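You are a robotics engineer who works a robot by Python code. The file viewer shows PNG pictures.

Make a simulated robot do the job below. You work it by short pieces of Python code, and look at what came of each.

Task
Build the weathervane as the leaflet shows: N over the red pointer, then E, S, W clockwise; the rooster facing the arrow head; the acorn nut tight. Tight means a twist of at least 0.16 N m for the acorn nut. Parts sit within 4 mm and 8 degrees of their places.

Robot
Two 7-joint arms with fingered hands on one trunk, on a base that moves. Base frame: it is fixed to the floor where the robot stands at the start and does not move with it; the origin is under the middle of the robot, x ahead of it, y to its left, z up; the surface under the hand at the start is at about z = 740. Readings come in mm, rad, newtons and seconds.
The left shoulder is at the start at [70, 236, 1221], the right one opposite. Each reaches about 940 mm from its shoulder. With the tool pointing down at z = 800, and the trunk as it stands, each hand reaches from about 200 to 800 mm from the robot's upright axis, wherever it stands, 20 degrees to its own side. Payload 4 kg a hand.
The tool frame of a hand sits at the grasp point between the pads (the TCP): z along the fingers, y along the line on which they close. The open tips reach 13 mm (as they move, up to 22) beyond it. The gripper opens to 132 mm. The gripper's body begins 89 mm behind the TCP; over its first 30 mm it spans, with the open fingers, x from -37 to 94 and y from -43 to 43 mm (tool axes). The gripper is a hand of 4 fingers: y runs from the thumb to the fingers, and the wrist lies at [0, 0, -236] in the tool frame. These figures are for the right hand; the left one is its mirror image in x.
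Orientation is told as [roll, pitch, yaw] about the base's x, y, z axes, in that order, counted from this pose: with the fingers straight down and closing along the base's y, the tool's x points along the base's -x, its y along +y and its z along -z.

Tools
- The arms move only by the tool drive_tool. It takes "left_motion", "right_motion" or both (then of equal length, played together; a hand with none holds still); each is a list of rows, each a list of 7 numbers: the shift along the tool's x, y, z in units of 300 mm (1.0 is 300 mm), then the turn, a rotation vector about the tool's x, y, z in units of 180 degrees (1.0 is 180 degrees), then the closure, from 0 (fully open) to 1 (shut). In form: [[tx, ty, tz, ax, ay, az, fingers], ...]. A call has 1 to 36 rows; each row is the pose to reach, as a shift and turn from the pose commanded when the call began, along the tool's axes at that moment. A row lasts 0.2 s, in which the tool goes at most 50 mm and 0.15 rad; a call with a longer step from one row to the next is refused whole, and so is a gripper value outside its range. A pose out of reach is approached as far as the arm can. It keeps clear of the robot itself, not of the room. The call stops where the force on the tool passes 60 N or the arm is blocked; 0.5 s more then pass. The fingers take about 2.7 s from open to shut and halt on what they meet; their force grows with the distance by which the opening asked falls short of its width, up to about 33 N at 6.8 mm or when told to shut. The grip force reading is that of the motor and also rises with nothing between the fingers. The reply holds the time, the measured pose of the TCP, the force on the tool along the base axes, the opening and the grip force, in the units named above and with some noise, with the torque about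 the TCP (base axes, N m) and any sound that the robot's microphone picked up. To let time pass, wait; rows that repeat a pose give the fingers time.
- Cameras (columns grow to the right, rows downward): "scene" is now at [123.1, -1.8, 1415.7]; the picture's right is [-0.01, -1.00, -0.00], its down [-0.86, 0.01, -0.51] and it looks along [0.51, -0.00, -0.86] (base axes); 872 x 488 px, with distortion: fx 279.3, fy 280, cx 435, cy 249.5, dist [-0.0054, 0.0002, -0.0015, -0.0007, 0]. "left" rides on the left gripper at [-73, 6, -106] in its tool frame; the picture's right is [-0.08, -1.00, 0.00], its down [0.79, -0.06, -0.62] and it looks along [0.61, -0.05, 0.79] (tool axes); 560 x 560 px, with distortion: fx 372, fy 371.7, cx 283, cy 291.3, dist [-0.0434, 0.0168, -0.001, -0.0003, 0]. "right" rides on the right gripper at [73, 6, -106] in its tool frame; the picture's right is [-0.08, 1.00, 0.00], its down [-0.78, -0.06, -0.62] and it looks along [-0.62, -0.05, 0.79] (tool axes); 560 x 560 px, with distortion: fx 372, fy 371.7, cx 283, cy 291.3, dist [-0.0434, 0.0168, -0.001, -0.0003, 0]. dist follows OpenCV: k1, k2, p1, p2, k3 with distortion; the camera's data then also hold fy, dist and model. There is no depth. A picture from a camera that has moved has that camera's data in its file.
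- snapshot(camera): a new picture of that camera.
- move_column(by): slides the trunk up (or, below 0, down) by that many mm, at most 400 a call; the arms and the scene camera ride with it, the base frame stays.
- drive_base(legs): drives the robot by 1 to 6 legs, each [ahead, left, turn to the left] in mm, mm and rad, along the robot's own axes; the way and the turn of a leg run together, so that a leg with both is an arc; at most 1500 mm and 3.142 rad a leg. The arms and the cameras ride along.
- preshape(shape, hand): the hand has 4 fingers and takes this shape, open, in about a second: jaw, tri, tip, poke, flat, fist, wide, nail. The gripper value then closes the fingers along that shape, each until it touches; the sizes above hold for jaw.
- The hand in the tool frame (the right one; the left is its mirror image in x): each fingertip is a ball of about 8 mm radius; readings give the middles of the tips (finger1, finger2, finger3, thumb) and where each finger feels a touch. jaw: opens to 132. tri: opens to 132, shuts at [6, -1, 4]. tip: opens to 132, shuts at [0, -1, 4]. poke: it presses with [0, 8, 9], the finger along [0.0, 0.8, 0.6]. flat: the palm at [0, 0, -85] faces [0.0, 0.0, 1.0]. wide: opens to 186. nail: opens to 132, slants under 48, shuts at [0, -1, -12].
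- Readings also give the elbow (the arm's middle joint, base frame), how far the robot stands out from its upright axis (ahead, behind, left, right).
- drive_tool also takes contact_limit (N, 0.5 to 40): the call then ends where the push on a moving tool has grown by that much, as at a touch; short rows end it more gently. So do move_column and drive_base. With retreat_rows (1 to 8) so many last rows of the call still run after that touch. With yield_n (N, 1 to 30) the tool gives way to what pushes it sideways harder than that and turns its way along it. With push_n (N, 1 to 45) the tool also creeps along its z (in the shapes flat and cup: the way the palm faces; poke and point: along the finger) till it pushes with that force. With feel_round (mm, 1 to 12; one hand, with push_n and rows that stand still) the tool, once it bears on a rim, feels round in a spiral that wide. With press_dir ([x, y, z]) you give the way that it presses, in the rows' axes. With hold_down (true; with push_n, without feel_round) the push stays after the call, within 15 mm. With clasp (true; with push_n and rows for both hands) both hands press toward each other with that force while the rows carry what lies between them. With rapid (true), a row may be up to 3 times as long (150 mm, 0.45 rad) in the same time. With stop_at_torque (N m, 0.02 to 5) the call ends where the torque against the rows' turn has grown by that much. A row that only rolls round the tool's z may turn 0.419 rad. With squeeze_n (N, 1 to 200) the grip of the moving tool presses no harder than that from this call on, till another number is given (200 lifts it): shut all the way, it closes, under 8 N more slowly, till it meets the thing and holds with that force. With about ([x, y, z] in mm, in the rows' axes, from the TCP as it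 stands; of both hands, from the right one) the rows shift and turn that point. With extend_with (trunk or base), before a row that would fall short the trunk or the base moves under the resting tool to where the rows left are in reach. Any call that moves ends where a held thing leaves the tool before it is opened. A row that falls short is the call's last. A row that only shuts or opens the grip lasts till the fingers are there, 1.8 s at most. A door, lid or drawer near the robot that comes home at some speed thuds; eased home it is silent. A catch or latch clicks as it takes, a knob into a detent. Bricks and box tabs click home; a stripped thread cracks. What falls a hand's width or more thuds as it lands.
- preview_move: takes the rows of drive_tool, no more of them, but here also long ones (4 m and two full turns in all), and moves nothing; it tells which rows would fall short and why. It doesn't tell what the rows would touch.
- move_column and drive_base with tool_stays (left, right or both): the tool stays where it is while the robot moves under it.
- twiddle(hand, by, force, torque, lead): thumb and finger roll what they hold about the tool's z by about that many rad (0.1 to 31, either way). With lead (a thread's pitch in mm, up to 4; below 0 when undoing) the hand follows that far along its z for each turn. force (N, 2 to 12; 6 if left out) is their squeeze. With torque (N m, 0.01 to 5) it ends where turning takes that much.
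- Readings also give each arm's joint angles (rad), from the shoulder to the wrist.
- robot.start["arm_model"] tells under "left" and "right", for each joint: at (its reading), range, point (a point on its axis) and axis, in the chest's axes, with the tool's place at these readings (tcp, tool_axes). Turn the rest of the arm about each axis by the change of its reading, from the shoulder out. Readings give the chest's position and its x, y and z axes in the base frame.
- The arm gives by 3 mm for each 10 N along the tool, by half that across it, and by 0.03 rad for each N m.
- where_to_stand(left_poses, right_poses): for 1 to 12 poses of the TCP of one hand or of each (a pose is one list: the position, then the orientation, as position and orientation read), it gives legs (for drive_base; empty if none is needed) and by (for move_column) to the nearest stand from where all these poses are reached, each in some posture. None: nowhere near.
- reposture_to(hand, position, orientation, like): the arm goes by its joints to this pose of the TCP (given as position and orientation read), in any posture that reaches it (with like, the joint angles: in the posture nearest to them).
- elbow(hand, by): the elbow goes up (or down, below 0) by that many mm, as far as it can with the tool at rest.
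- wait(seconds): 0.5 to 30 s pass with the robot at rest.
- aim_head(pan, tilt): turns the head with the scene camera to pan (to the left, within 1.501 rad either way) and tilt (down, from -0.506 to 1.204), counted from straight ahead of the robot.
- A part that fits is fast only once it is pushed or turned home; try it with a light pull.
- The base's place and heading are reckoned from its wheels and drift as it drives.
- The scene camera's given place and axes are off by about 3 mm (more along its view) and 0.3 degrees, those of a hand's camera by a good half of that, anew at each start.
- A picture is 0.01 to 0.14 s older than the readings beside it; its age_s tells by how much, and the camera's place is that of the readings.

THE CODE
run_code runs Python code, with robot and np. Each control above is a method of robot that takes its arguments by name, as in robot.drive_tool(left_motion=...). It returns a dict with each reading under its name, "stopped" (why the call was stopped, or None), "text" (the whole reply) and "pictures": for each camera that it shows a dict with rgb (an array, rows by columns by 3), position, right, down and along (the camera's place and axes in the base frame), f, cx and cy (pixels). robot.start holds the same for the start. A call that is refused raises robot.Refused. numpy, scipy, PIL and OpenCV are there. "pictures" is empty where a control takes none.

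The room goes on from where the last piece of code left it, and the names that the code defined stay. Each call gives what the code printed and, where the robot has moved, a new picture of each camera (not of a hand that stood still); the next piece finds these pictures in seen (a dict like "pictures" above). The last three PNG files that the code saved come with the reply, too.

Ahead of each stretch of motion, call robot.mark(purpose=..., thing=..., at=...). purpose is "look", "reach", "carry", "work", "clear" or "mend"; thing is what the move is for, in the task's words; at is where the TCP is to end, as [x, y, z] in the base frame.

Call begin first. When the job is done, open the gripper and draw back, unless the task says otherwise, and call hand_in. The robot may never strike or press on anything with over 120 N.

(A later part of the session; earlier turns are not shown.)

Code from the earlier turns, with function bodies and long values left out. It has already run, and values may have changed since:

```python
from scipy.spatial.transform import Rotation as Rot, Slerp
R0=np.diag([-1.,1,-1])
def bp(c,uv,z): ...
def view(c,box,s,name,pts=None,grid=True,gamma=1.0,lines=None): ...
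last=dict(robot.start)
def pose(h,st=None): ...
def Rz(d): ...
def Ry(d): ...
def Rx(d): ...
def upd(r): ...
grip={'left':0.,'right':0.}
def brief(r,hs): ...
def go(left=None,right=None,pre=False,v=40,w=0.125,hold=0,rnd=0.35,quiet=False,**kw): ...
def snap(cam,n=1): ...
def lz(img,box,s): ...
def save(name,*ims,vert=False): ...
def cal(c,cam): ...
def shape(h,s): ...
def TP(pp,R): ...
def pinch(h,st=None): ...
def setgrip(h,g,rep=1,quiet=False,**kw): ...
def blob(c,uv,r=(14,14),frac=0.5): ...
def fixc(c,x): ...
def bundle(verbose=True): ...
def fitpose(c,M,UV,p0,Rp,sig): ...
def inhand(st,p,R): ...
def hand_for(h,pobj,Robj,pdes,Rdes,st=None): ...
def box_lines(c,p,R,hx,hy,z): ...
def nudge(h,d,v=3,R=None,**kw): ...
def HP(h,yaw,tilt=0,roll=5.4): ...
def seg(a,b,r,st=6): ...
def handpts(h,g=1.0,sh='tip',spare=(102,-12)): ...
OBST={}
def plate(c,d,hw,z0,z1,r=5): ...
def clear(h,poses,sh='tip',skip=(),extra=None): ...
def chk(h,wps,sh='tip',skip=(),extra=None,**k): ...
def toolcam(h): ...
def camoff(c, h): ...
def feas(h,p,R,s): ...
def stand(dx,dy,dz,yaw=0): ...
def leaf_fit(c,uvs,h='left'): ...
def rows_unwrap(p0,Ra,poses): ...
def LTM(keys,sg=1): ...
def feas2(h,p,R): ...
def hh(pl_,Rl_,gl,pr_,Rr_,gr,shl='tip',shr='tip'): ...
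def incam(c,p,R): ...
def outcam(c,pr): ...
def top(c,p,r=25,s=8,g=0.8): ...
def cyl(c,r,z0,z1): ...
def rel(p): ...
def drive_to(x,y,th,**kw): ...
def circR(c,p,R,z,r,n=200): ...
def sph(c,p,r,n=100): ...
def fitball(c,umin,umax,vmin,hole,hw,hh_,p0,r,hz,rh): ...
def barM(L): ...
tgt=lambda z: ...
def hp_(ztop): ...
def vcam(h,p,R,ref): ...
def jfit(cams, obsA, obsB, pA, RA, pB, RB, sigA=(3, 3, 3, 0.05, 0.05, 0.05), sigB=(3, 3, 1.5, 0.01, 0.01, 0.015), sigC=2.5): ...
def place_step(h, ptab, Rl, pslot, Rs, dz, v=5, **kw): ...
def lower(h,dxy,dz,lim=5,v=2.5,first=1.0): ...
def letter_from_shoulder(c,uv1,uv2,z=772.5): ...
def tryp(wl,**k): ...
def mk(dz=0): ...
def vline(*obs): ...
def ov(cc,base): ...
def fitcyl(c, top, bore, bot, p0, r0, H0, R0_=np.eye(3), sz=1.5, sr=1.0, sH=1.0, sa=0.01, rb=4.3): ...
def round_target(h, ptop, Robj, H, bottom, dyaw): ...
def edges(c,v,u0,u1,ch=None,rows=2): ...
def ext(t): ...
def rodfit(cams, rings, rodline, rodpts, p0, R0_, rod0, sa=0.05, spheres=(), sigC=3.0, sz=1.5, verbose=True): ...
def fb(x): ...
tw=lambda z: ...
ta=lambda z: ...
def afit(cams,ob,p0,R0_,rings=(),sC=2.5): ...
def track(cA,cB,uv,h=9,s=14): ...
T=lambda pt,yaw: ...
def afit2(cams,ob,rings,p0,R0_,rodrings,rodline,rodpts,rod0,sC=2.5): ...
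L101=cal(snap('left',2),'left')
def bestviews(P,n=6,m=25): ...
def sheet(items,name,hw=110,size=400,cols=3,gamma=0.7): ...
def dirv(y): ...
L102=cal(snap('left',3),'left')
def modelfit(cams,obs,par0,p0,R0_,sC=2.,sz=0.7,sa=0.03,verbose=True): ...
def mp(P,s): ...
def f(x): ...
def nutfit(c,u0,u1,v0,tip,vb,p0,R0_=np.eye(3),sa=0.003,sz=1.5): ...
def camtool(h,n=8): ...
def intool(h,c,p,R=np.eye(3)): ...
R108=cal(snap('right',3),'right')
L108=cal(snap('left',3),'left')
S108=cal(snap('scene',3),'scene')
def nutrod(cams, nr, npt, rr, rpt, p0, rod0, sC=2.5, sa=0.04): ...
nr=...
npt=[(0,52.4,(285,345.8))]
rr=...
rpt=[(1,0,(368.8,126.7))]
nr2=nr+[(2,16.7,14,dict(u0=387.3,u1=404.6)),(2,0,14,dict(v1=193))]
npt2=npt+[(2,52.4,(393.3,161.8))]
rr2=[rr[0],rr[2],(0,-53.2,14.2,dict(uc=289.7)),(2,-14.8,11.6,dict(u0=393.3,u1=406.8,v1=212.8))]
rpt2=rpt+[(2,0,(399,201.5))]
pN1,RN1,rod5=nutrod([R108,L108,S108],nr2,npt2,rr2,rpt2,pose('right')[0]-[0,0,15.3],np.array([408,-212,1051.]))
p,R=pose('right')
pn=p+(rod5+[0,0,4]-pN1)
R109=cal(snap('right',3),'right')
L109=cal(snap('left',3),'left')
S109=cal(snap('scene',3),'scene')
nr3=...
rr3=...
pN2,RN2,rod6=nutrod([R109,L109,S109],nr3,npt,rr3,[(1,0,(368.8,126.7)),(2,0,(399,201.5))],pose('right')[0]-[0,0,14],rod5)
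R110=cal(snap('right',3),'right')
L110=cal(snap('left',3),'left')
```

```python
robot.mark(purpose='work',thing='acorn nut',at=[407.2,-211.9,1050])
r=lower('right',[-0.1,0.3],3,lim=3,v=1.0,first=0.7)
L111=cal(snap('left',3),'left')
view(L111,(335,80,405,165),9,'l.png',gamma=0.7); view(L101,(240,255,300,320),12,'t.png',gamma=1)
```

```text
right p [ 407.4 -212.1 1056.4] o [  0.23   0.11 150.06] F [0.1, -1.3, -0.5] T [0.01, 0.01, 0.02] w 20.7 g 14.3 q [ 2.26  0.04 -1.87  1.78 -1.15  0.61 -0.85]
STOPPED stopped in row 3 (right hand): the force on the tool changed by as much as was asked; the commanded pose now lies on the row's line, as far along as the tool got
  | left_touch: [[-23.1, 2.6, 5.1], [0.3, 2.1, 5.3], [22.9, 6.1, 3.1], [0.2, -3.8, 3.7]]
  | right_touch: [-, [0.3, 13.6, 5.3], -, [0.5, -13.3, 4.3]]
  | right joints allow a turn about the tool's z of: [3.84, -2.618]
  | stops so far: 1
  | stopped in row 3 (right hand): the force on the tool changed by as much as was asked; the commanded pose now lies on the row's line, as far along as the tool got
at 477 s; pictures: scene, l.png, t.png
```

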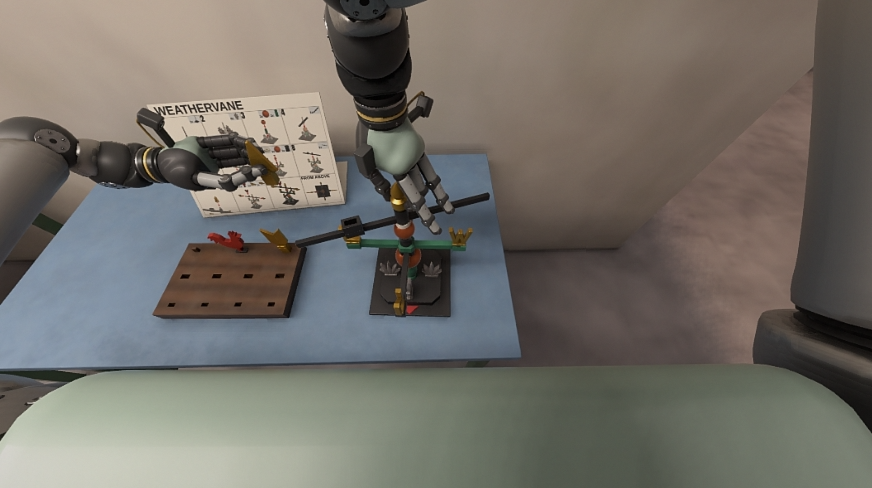

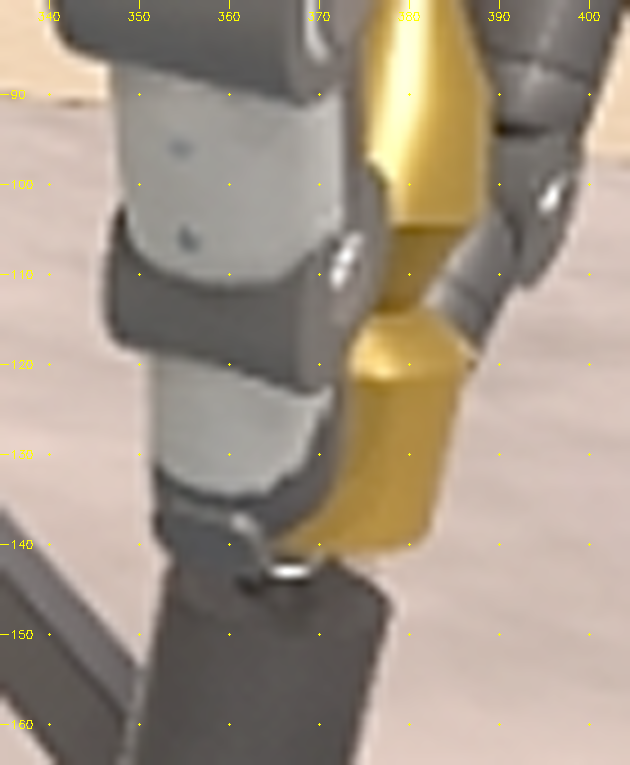

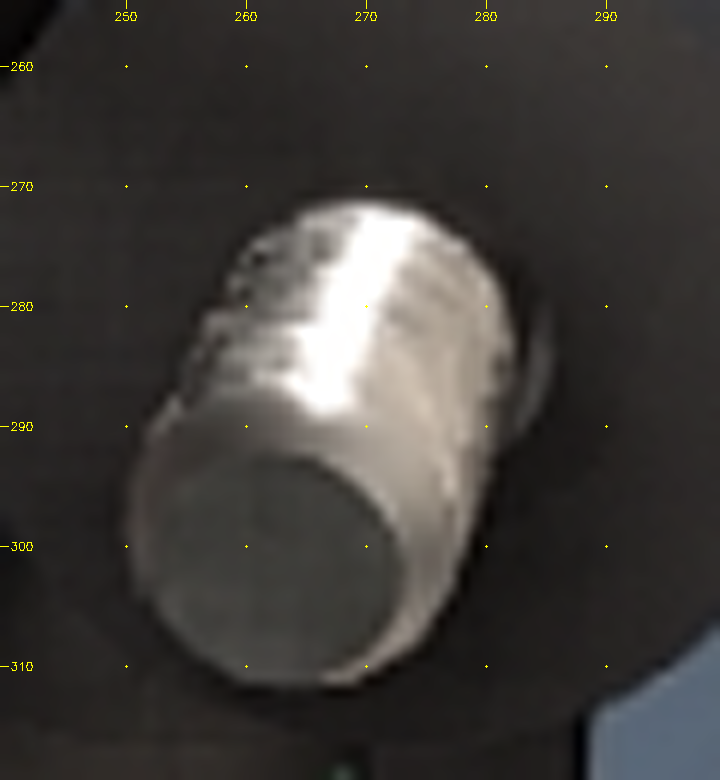

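```python
r=upd(robot.twiddle(hand='right',by=6.3,force=7,torque=0.1,lead=1.5)); brief(r,['right']); print(r['right_fingertips'])
L112=cal(snap('left',3),'left'); R112=cal(snap('right',3),'right')
print(track(L111,L112,(379,105),6),track(L111,L112,(379,139),5))
view(L112,(335,80,405,165),9,'l.png',gamma=0.7); view(R112,(180,170,380,400),4,'r.png',gamma=0.7)
```

```text
right p [ 407.1 -212.7 1055.6] o [  0.06   0.17 -31.  ] F [0.1, 1.1, -0.9] T [0.03, 0.0, -0.04] w 30.2 g 0.1 q [ 2.04  0.07 -1.63  1.73 -1.46  0.46  2.22]
  | left_touch: [[-23.2, 3.8, 4.7], [0.8, 1.7, 4.5], [23.1, 5.3, 4.0], [0.3, -3.9, 3.8]]
  | stops so far: 1
  | fingers rolled: 6.301
  | strokes: 3
[[22.2, 100.1, -9.8], [0.0, 23.4, 5.0], [-22.2, 99.8, -9.8], [-0.4, -25.6, 3.3]]
(array([-10.28,   0.09]), np.float32(0.4460232)) (array([0.37, 0.02]), np.float32(0.88961446))
at 497 s; pictures: scene, right, l.png, r.png
```

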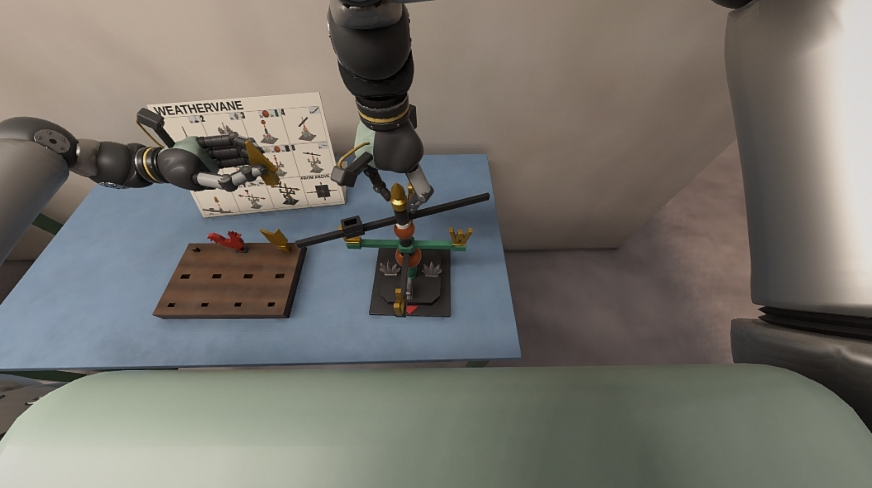

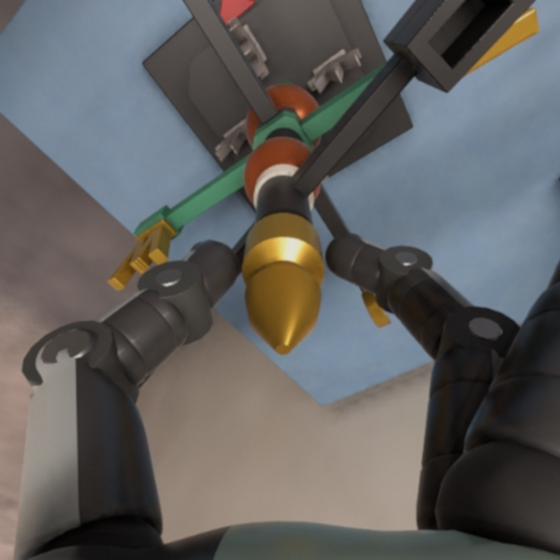

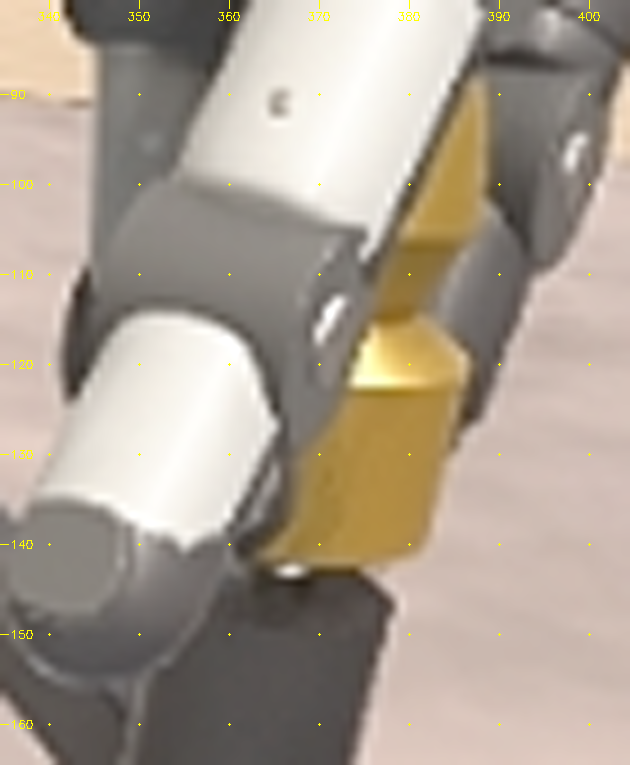

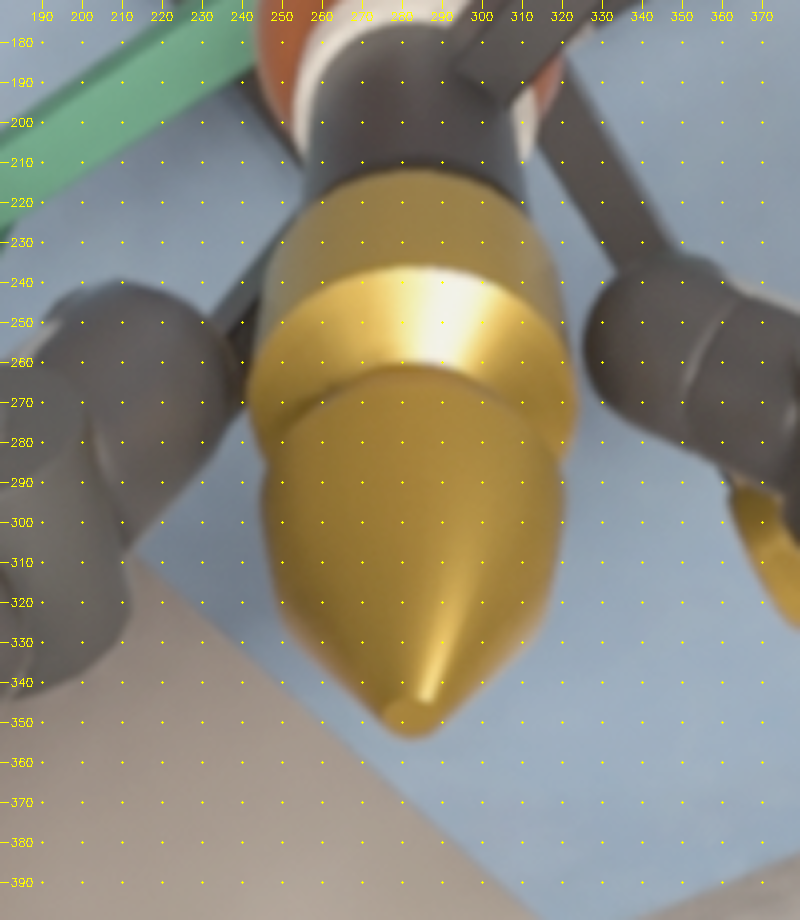

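```python
r=upd(robot.twiddle(hand='right',by=31,force=8,torque=0.1,lead=1.25)); brief(r,['right']); print(r['right_fingertips'])
L113=cal(snap('left',3),'left'); R113=cal(snap('right',3),'right')
view(L113,(335,80,405,165),9,'l.png',gamma=0.7); view(R113,(180,170,380,400),4,'r.png',gamma=0.7)
print(last['left_fingertips'],track(L108,L113,(275,300),20))
```

```text
right p [ 405.2 -212.9 1051.3] o [ -0.52   0.11 -51.22] F [0.8, -0.5, 0.9] T [0.0, 0.03, -0.03] w 29.1 g 0.1 q [ 2.03  0.06 -1.63  1.73 -1.46  0.45  2.57]
  | left_touch: [[-22.9, 3.3, 4.9], [0.4, 2.2, 5.6], [23.0, 5.8, 4.0], [-0.3, -4.4, 3.5]]
  | stops so far: 1
  | fingers rolled: 16.057
  | strokes: 6
[[23.4, 100.7, -11.0], [0.2, 23.9, 6.2], [-22.9, 101.2, -10.3], [-0.2, -24.8, 3.8]]
[[-23.3, 8.6, 6.1], [0.1, 8.4, 5.2], [23.2, 11.5, 4.7], [-0.1, -11.6, 5.0]] (array([ 0.82, -0.45]), np.float32(0.9665377))
at 558 s; pictures: scene, right, l.png, r.png
```

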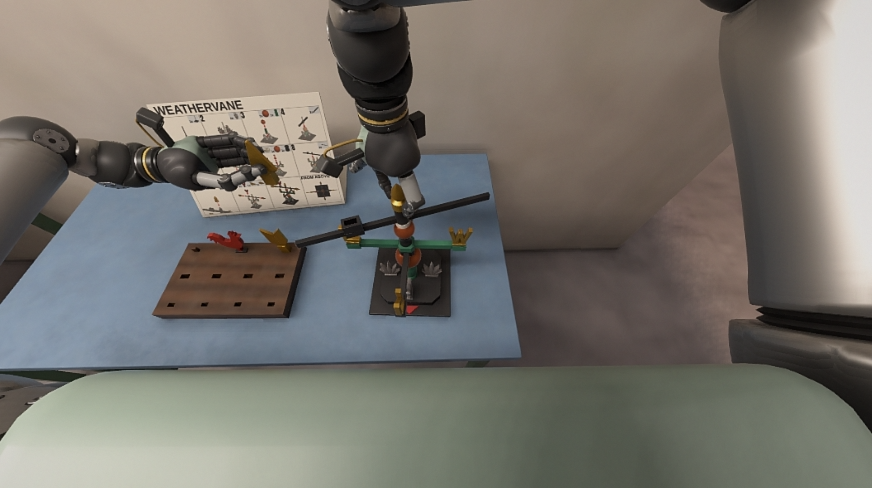

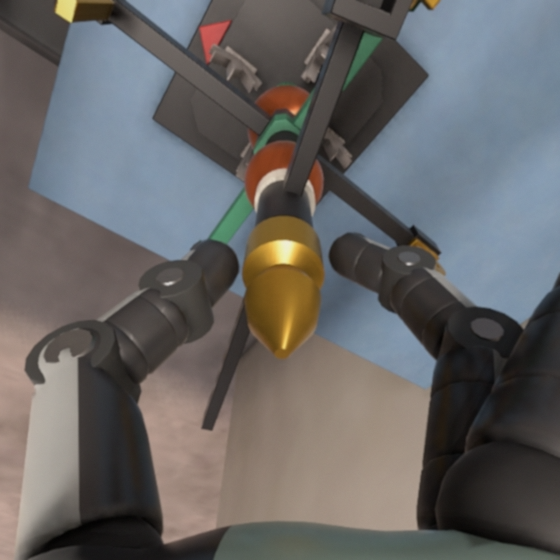

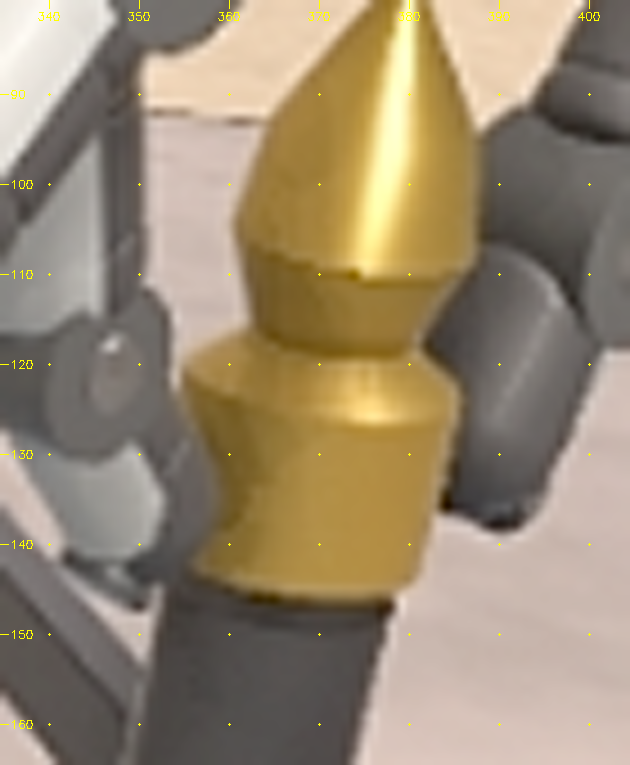

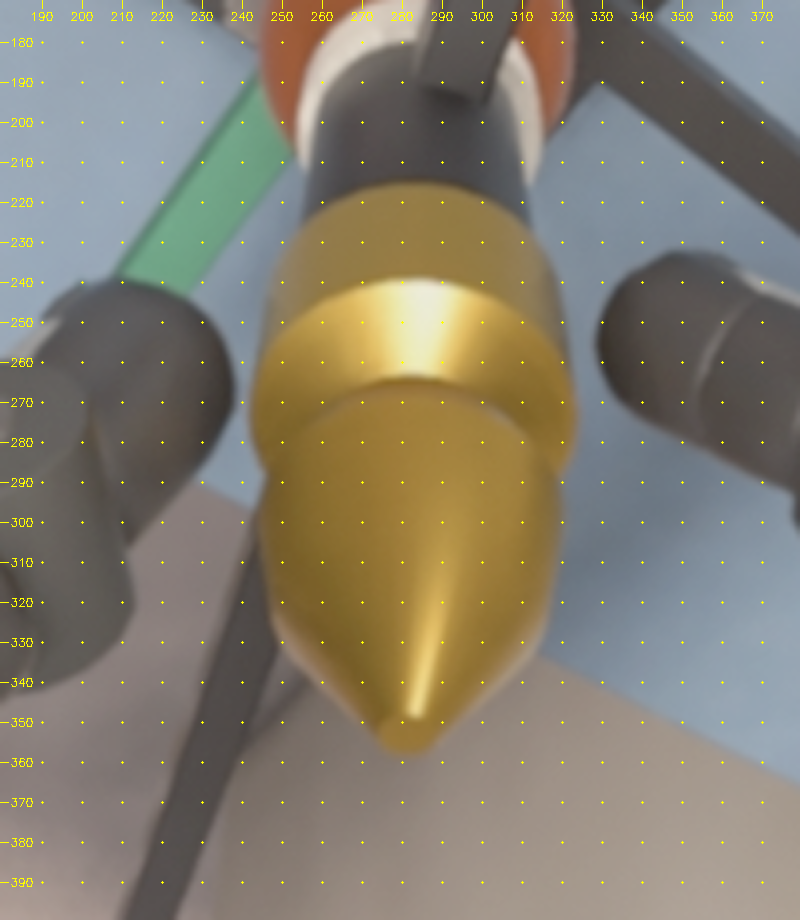

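```python
print(r['text']); print({k:v for k,v in r.items() if k not in('pictures','text') and not k.startswith(('left','right'))})
```

```text
clock: 558.5
left_position: [475.8, 31.0, 1070.3]
left_orientation: [0.106, -1.521, -1.629]
left_contact_force: [-1.0, -0.8, -0.5]
left_mean force: [-0.19, 0.08, -0.39]
left_torque: [0.0, 0.0, -0.03]
left_width: 2.5
left_grip_force: 14.2
left_shape: jaw
left_fingertips: [[-23.3, 8.6, 6.1], [0.1, 8.4, 5.2], [23.2, 11.5, 4.7], [-0.1, -11.6, 5.0]]
left_touch: [[-22.9, 3.3, 4.9], [0.4, 2.2, 5.6], [23.0, 5.8, 4.0], [-0.3, -4.4, 3.5]]
left_joint angles: [0.646, 1.23, -0.541, 1.48, -1.208, 1.199, 2.012]
left_elbow: [147.1, 283.5, 1131.0]
right_position: [405.2, -212.9, 1051.3]
right_orientation: [-0.009, 0.002, -0.894]
right_contact_force: [0.8, -0.5, 0.9]
right_mean force: [0.1, -0.03, -0.29]
right_torque: [0.0, 0.03, -0.03]
right_width: 29.1
right_grip_force: 0.1
right_shape: tip
right_fingertips: [[23.4, 100.7, -11.0], [0.2, 23.9, 6.2], [-22.9, 101.2, -10.3], [-0.2, -24.8, 3.8]]
right_joint angles: [2.032, 0.059, -1.632, 1.726, -1.464, 0.454, 2.567]
right_elbow: [356.0, -499.0, 1372.0]
trunk travel left (down, up): [-701.0, 239.0]
robot x, y, heading: [-21.2, -274.3, -0.002]
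stands out: [552.0, 288.0, 630.0, 299.0]
chest position: [-20.3, -271.8, 1219.9]
chest axes: [[1.0, -0.0025, -0.0033], [0.0025, 1.0, -0.0021], [0.0033, 0.0021, 1.0]]
head pan, tilt: [-0.01, 1.03]
stops so far: 1
fingers rolled: 16.057
strokes: 6
{'stopped': None, 'clock': 558.5, 'trunk travel left (down, up)': [-701.0, 239.0], 'robot x, y, heading': [-21.2, -274.3, -0.002], 'stands out': [552.0, 288.0, 630.0, 299.0], 'chest position': [-20.3, -271.8, 1219.9], 'chest axes': [[1.0, -0.0025, -0.0033], [0.0025, 1.0, -0.0021], [0.0033, 0.0021, 1.0]], 'head pan, tilt': [-0.01, 1.03], 'stops so far': 1, 'fingers rolled': 16.057, 'strokes': 6}
at 558 s; pictures: none, as the robot has not moved
```

```python
r=upd(robot.twiddle(hand='right',by=31,force=8,torque=0.1,lead=1.25)); brief(r,['right']); print(r['right_fingertips'])
L114=cal(snap('left',3),'left'); R114=cal(snap('right',3),'right')
view(L114,(335,80,405,165),9,'l.png',gamma=0.7); view(R114,(180,170,380,400),4,'r.png',gamma=0.7)
print(last['left_fingertips'],track(L108,L114,(275,300),20))
```

```text
right p [ 407.8 -213.  1051.9] o [  0.29  -0.23 154.41] F [-0.5, 0.3, 0.3] T [-0.02, 0.0, 0.0] w 30.9 g 0.0 q [ 2.23  0.04 -1.86  1.78 -1.16  0.6  -0.93]
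STOPPED the twist at the wrist rose to the torque asked for
  | left_touch: [[-23.1, 3.2, 5.0], [0.0, 1.8, 5.2], [23.0, 6.4, 3.7], [-0.4, -4.3, 4.0]]
  | stops so far: 1
  | fingers rolled: 3.63
  | strokes: 4
  | stopped: the twist at the wrist rose to the torque asked for
[[23.4, 100.7, -11.0], [0.3, 23.7, 5.3], [-23.3, 102.3, -11.8], [-0.2, -24.8, 3.8]]
[[-22.7, 9.0, 4.5], [0.1, 8.4, 5.2], [23.2, 11.5, 4.7], [-0.1, -11.6, 5.0]] (array([ 0.98, -0.43]), np.float32(0.96764404))
at 593 s; pictures: scene, right, l.png, r.png
```

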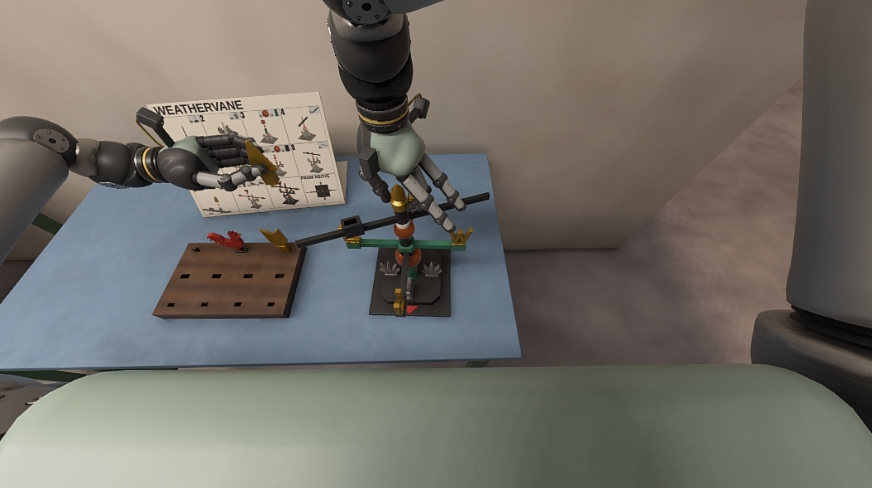

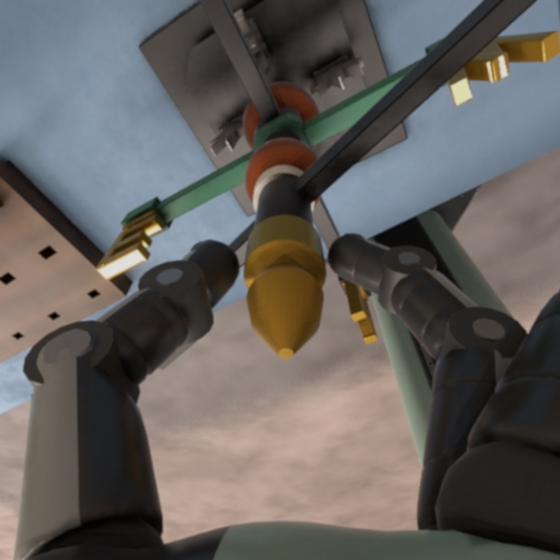

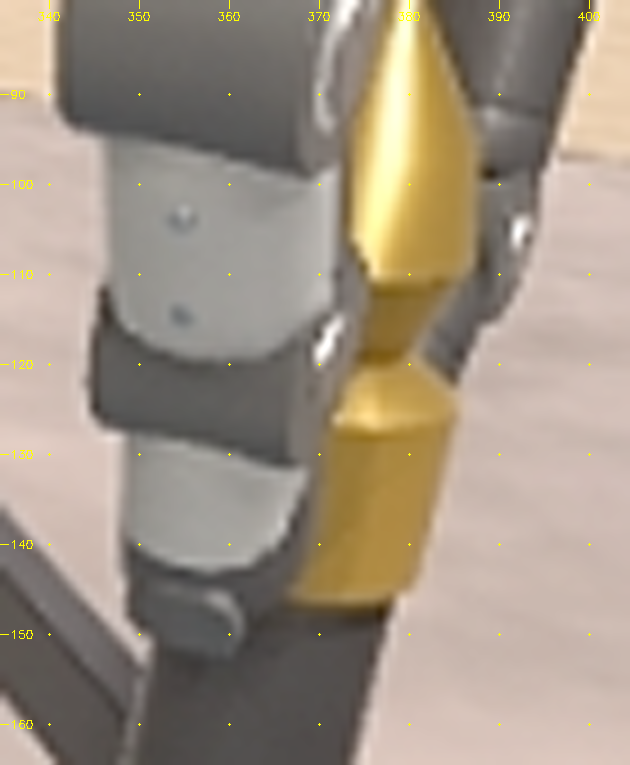

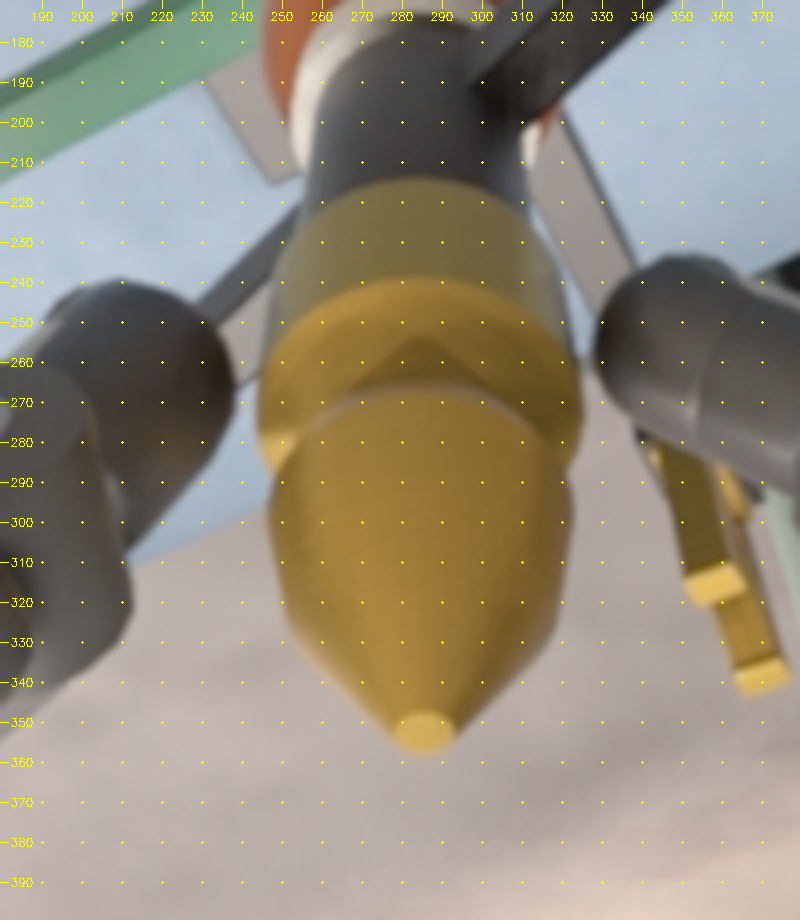

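```python
S114=cal(snap('scene',4),'scene')
nr4=[(0,16.7,14,dict(u0=243.7,u1=325.5,v0=238.6)),(0,0,14,dict(v0=214)),(1,0,14,dict(u1=380.6,v1=147.0)),(1,16.7,14,dict(u1=385.4,v1=127.3))]
npt4=[(0,52.4,(285.5,352.5))]
rr4=[(0,-53.2,14.2,dict(u0=252.2)),(0,-53.2,11.6,dict(v0=175.3)),(1,-14.8,11.6,dict(u0=352.8,u1=378.2,v1=150.2))]
pN3,RN3,rod7=nutrod([R114,L114],nr4,npt4,rr4,[(1,0,(368.8,126.7))],rod6-[0,0,12],rod6)
print(track(L108,L114,(405,215),14),track(L108,L114,(352,207),14))
view(S114,(380,175,425,235),15,'s.png',gamma=0.6)
view(L102,(300,320,380,390),12,'l.png',grid=False)
```

```text
res [-0.3, 0.1, -0.4, -0.2, 0.6, -0.3, 0.5, 0.3, 0.0, 0.2, 0.2, 0.5, -0.2, -0.6, -1.2, -0.3, 1.2]
nut [ 406.08 -214.05 1036.93] axis [-0.51  0.24] rod [ 406.38 -213.94 1048.7 ] [array([1.58, 1.55, 1.83])] 
nut-rod [ -0.3   -0.11 -11.77] sd [0.19 0.22 0.28]
(array([0.06, 0.  ]), np.float32(0.9830717)) (array([-0.04, -0.01]), np.float32(0.99659413))
at 593 s; pictures: s.png, l.png
```

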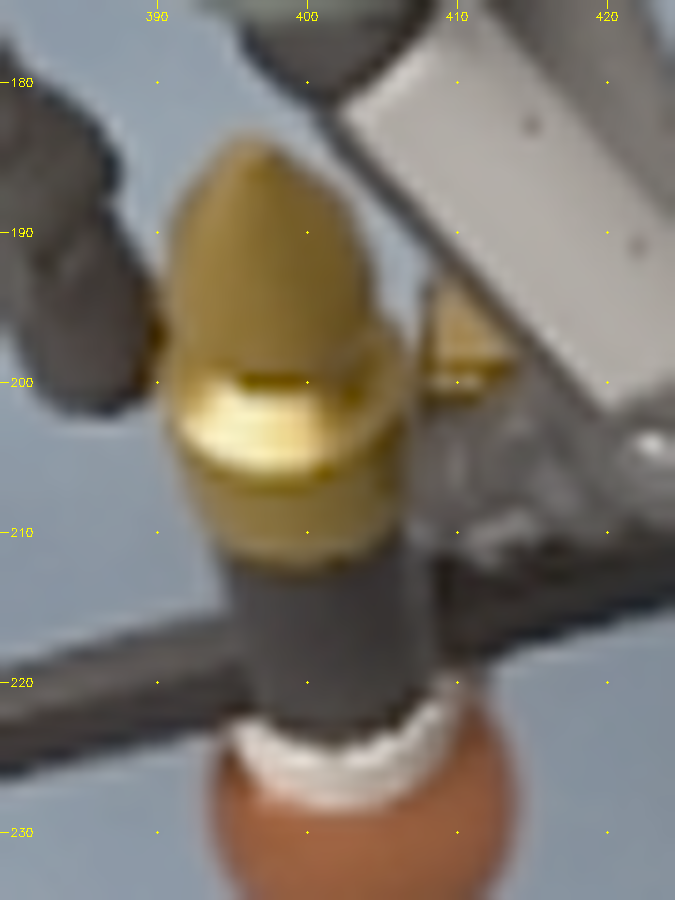

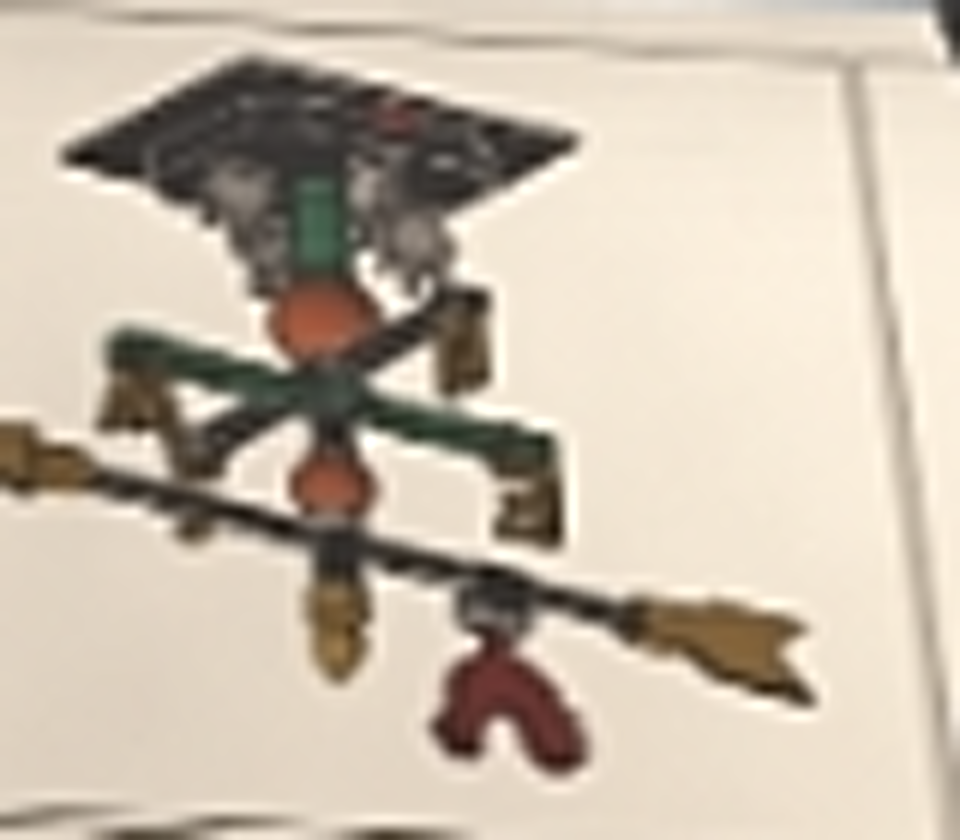

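```python
nt=intool('right',R114,pN3)[0]; print('nut bottom in tool',nt,'as first held',intool('right',R109,pN2)[0])
p,R=pose('right')
grip['right']=0.77
r=upd(robot.drive_tool(right_motion=[[0,0,0,0,0,0,1.0]]*3,squeeze_n=18)); grip['right']=1.; brief(r,['right']); print(r['right_fingertips'],r.get('right_mean force'))
R115=cal(snap('right',2),'right'); view(R115,(180,170,380,400),4,'r.png',gamma=0.7)
```

```text
nut bottom in tool [-0.06  2.23 14.67] as first held [ 1.52  1.98 14.17]
right p [ 407.8 -213.  1051.4] o [  0.4   -0.29 154.47] F [-0.2, -0.9, -0.2] T [-0.02, 0.01, 0.07] w 23.6 g 18.4 q [ 2.23  0.04 -1.86  1.78 -1.16  0.6  -0.93]
  | left_touch: [[-23.4, 2.1, 5.0], [-1.0, 2.2, 4.8], [23.0, 7.0, 4.5], [-0.4, -4.3, 3.9]]
  | right_touch: [-, [-0.3, 13.6, 5.2], -, [1.1, -12.6, 2.4]]
  | right joints allow a turn about the tool's z of: [4.014, -2.269]
  | stops so far: 1
[[22.7, 85.5, 0.6], [-0.6, 18.6, 6.3], [-22.8, 86.0, -1.5], [-0.3, -19.7, 2.4]] [-0.06, -0.25, 0.11]
at 595 s; pictures: scene, right, r.png
```

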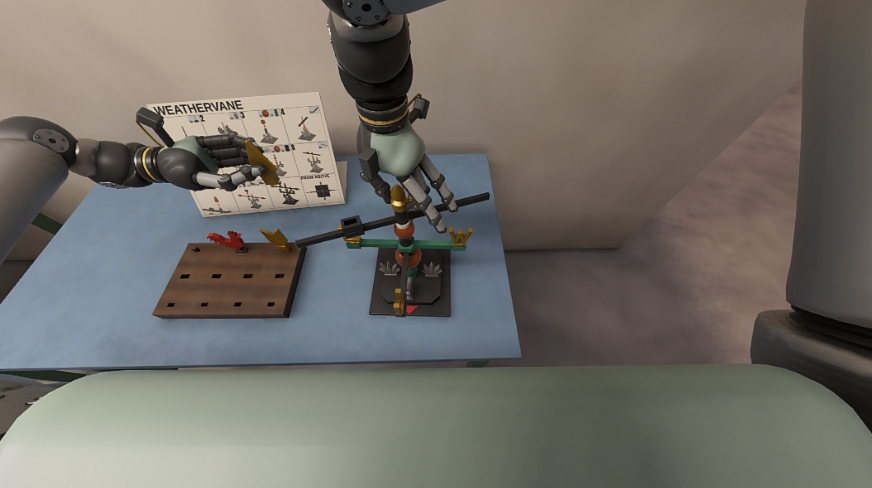

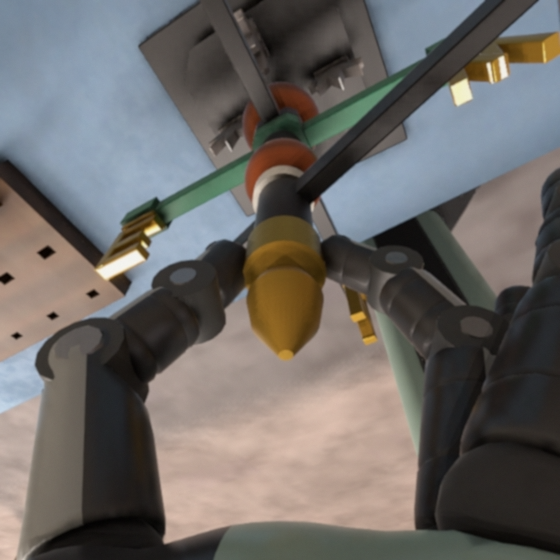

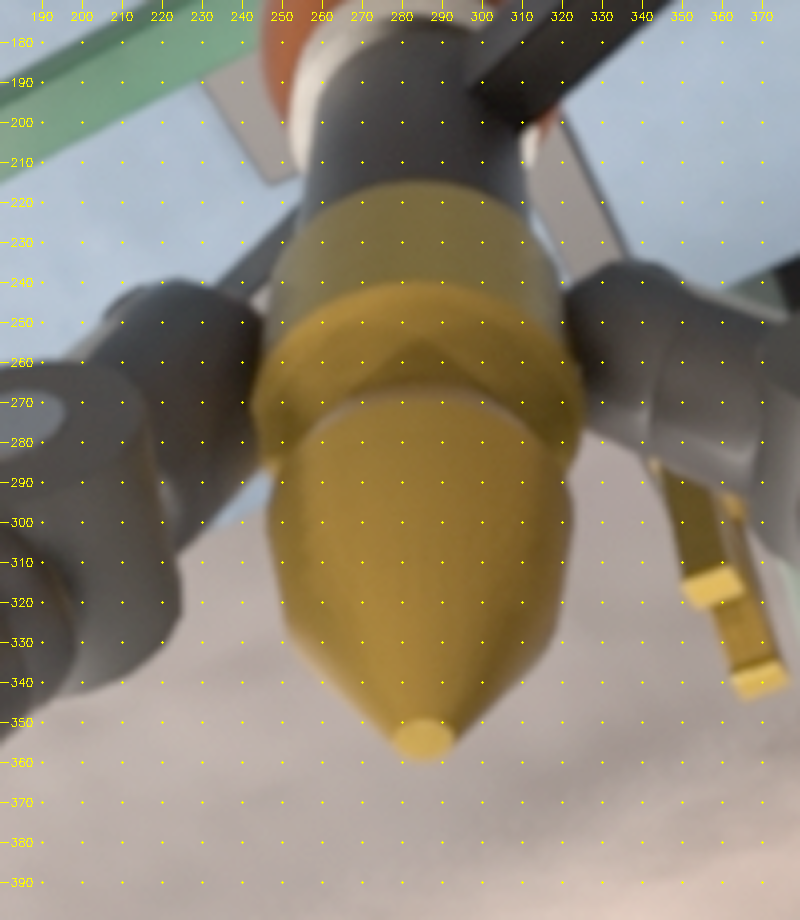

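```python
rows=[[0,0,0,0,0,0.025*(i+1)/np.pi,1.0] for i in range(36)]
r=upd(robot.drive_tool(right_motion=rows,stop_at_torque=0.23)); brief(r,['right']); print(r['right_fingertips'])
T_=[r['right_torque']]
for i in range(2):
    r=upd(robot.wait(seconds=0.5)); T_.append(r['right_torque'])
print(T_)
L116=cal(snap('left',3),'left'); R116=cal(snap('right',2),'right')
print(track(L114,L116,(379,111),5),track(L114,L116,(245,398),10),track(L114,L116,(470,245),14))
view(R116,(180,170,380,400),4,'r.png',gamma=0.7)
```

```text
right p [ 407.5 -213.1 1051.5] o [  0.4   -0.06 103.3 ] F [-0.2, -1.0, -0.1] T [0.02, 0.04, 0.31] w 23.5 g 18.6 q [ 2.18  0.05 -1.81  1.77 -1.24  0.56 -0.06]
  | left_touch: [[-23.0, 2.7, 5.2], [0.4, 1.9, 5.0], [23.7, 6.0, 4.3], [-0.5, -4.3, 3.8]]
  | right_touch: [-, [-1.0, 14.5, 4.8], -, [0.6, -13.3, 2.6]]
  | right joints allow a turn about the tool's z of: [3.142, -3.316]
  | stops so far: 1
[[23.2, 77.9, 4.6], [-0.6, 18.6, 6.3], [-23.4, 78.9, 4.3], [-0.3, -19.7, 2.4]]
[[0.02, 0.04, 0.31], [-0.03, -0.02, 0.29], [-0.01, 0.02, 0.31]]
(array([-1.12,  0.09]), np.float32(0.8510469)) (array([-0.03,  0.01]), np.float32(0.9995547)) (array([0.02, 0.01]), np.float32(0.99818206))
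at 607 s; pictures: scene, right, r.png
```

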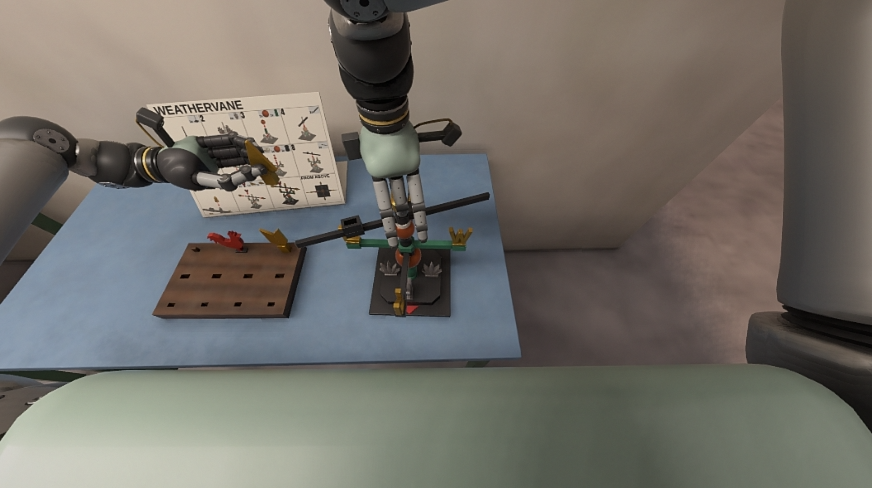

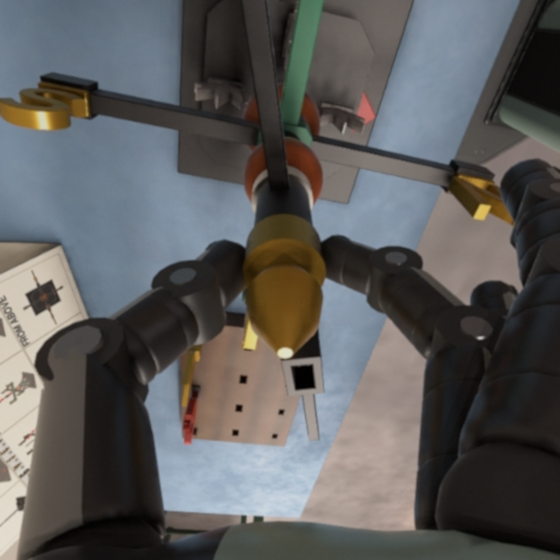

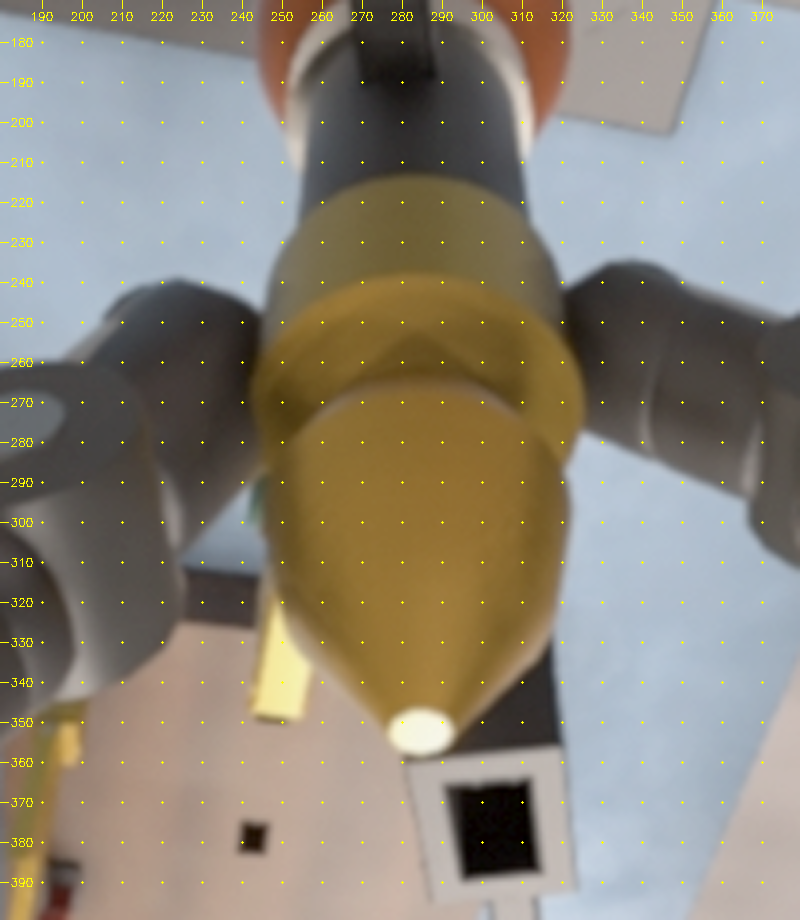

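```python
S116=cal(snap('scene',4),'scene')
view(S116,(285,180,505,260),5,'s.png',gamma=0.6)
view(L116,(295,100,345,150),12,'l.png',gamma=0.6)
oH=[('a,b,0',(255,347.3)),('-a,b,0',(292.5,351))]
view(L116,(240,110,320,365),4,'l2.png',gamma=0.6)
hub=np.array([407.5,-213.3,1004.5])
for ya in(107,):
    for rr_ in(182,215):
        print(ya,rr_,[feas('left',hub-dirv(ya)*rr_+[0,0,4],HP('left',ya+180,3,2.6),s) for s in(last,stand(-21,-274,0,-6),stand(-21,-274,0,-12),stand(-55,-330,0,0))])
print('88',[feas('left',hub-dirv(88)*182+[0,0,4],HP('left',268,3,2.6),s) for s in(last,stand(-21,-274,0,-6),stand(-21,-274,0,-12),stand(-55,-330,0,0))])
```

```text
107 182 ['0.13(j2)', '0.27(j2)', '0.40(j2)', '0.23(j7)']
107 215 ['0.03(j2)', '0.17(j2)', '0.31(j2)', '0.15(j2)']
88 ['0.16(j2)', '0.25(j7)', '0.30(j7)', '0.12(j7)']
at 607 s; pictures: s.png, l.png, l2.png
```

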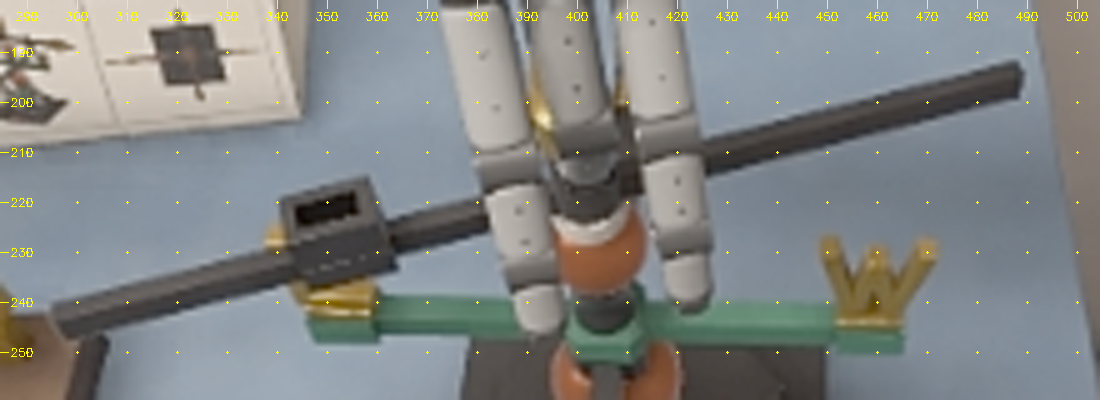

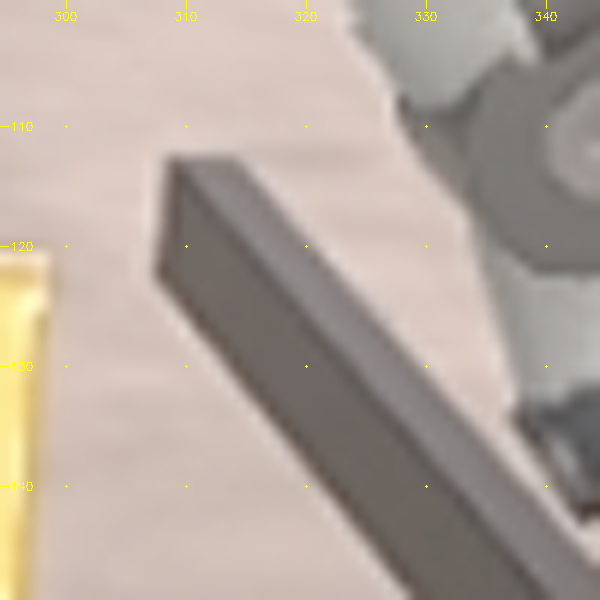

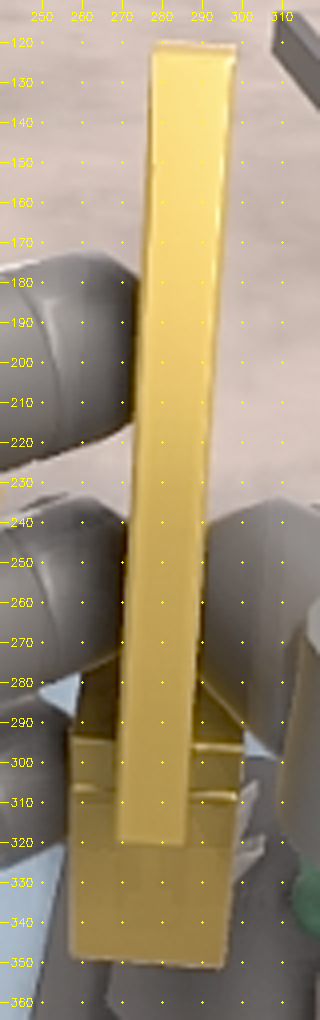

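```python
e1=bp(S116,(488.3,193.2),1011.5); e0=bp(S116,(295.5,241.8),1011.5); print(e1,e0,np.degrees(np.arctan2(*(e0-e1)[[1,0]])))
print(bp(L116,(311.2,112.6),1011.5))
OBST['arrow']=np.array([[*(hub+dirv(107)*x),8] for x in np.arange(-165,190,10)]+[[*(hub+[0,0,9]+dirv(107)*87),22],[*hub[:2],1022,14]])
OBST['nut']=np.array([[*hub[:2],z,r_] for z,r_ in((1046,16),(1060,13),(1072,13),(1082,9),(1089,4))])
def Rax(x,z):
    z=np.array(z,float);z/=np.linalg.norm(z);x=np.array(x,float);x-=z*(x@z);x/=np.linalg.norm(x); return np.c_[x,np.cross(z,x),z]
b0=np.array([-21.2,-274.3,0]); TH=-8
Rpark=Rax([-1,0,0],[0,np.cos(np.radians(14)),-np.sin(np.radians(14))]); ppark=np.array([354,-492,1022.])
ppre=b0+Rz(-TH)@(ppark-b0); Rpre=Rz(-TH)@Rpark
p,R=pose('right')
wr=[(p+np.array([10,-55,22.]),R,0.55),(np.array([420,-370,1075.]),Rz(55)@Rx(30)@R0 if False else Rot.from_matrix(R).__mul__(Rot.from_rotvec(0.45*Rot.from_matrix(R.T@Rpre).as_rotvec())).as_matrix(),0.55),(ppre,Rpre,0.55)]
print(np.degrees(Rot.from_matrix(R.T@Rpre).magnitude()),feas('right',ppre,Rpre,last))
grip['right']=0.55; chk('right',wr,'tip'); r=go(right=wr,pre=True,v=34,w=0.13); grip['right']=1.
```

```text
[ 456.95 -375.22 1011.5 ] [ 352.73  -35.31 1011.5 ] 107.04644462421939
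[ 453.9  -391.52 1011.5 ]
115.65061963164656 0.50(j4)
clear {'rod': (24, 0), 'arrow': (23, 0), 'nut': (13, 0)}
19 rows: every row is in reach
right fingertips at the last pose, as now bent (base frame): [[353.0, -418.0, 1095.0], [378.0, -429.0, 1038.0], [399.0, -412.0, 1097.0], [379.0, -440.0, 1001.0]]
at 607 s; pictures: scene
```

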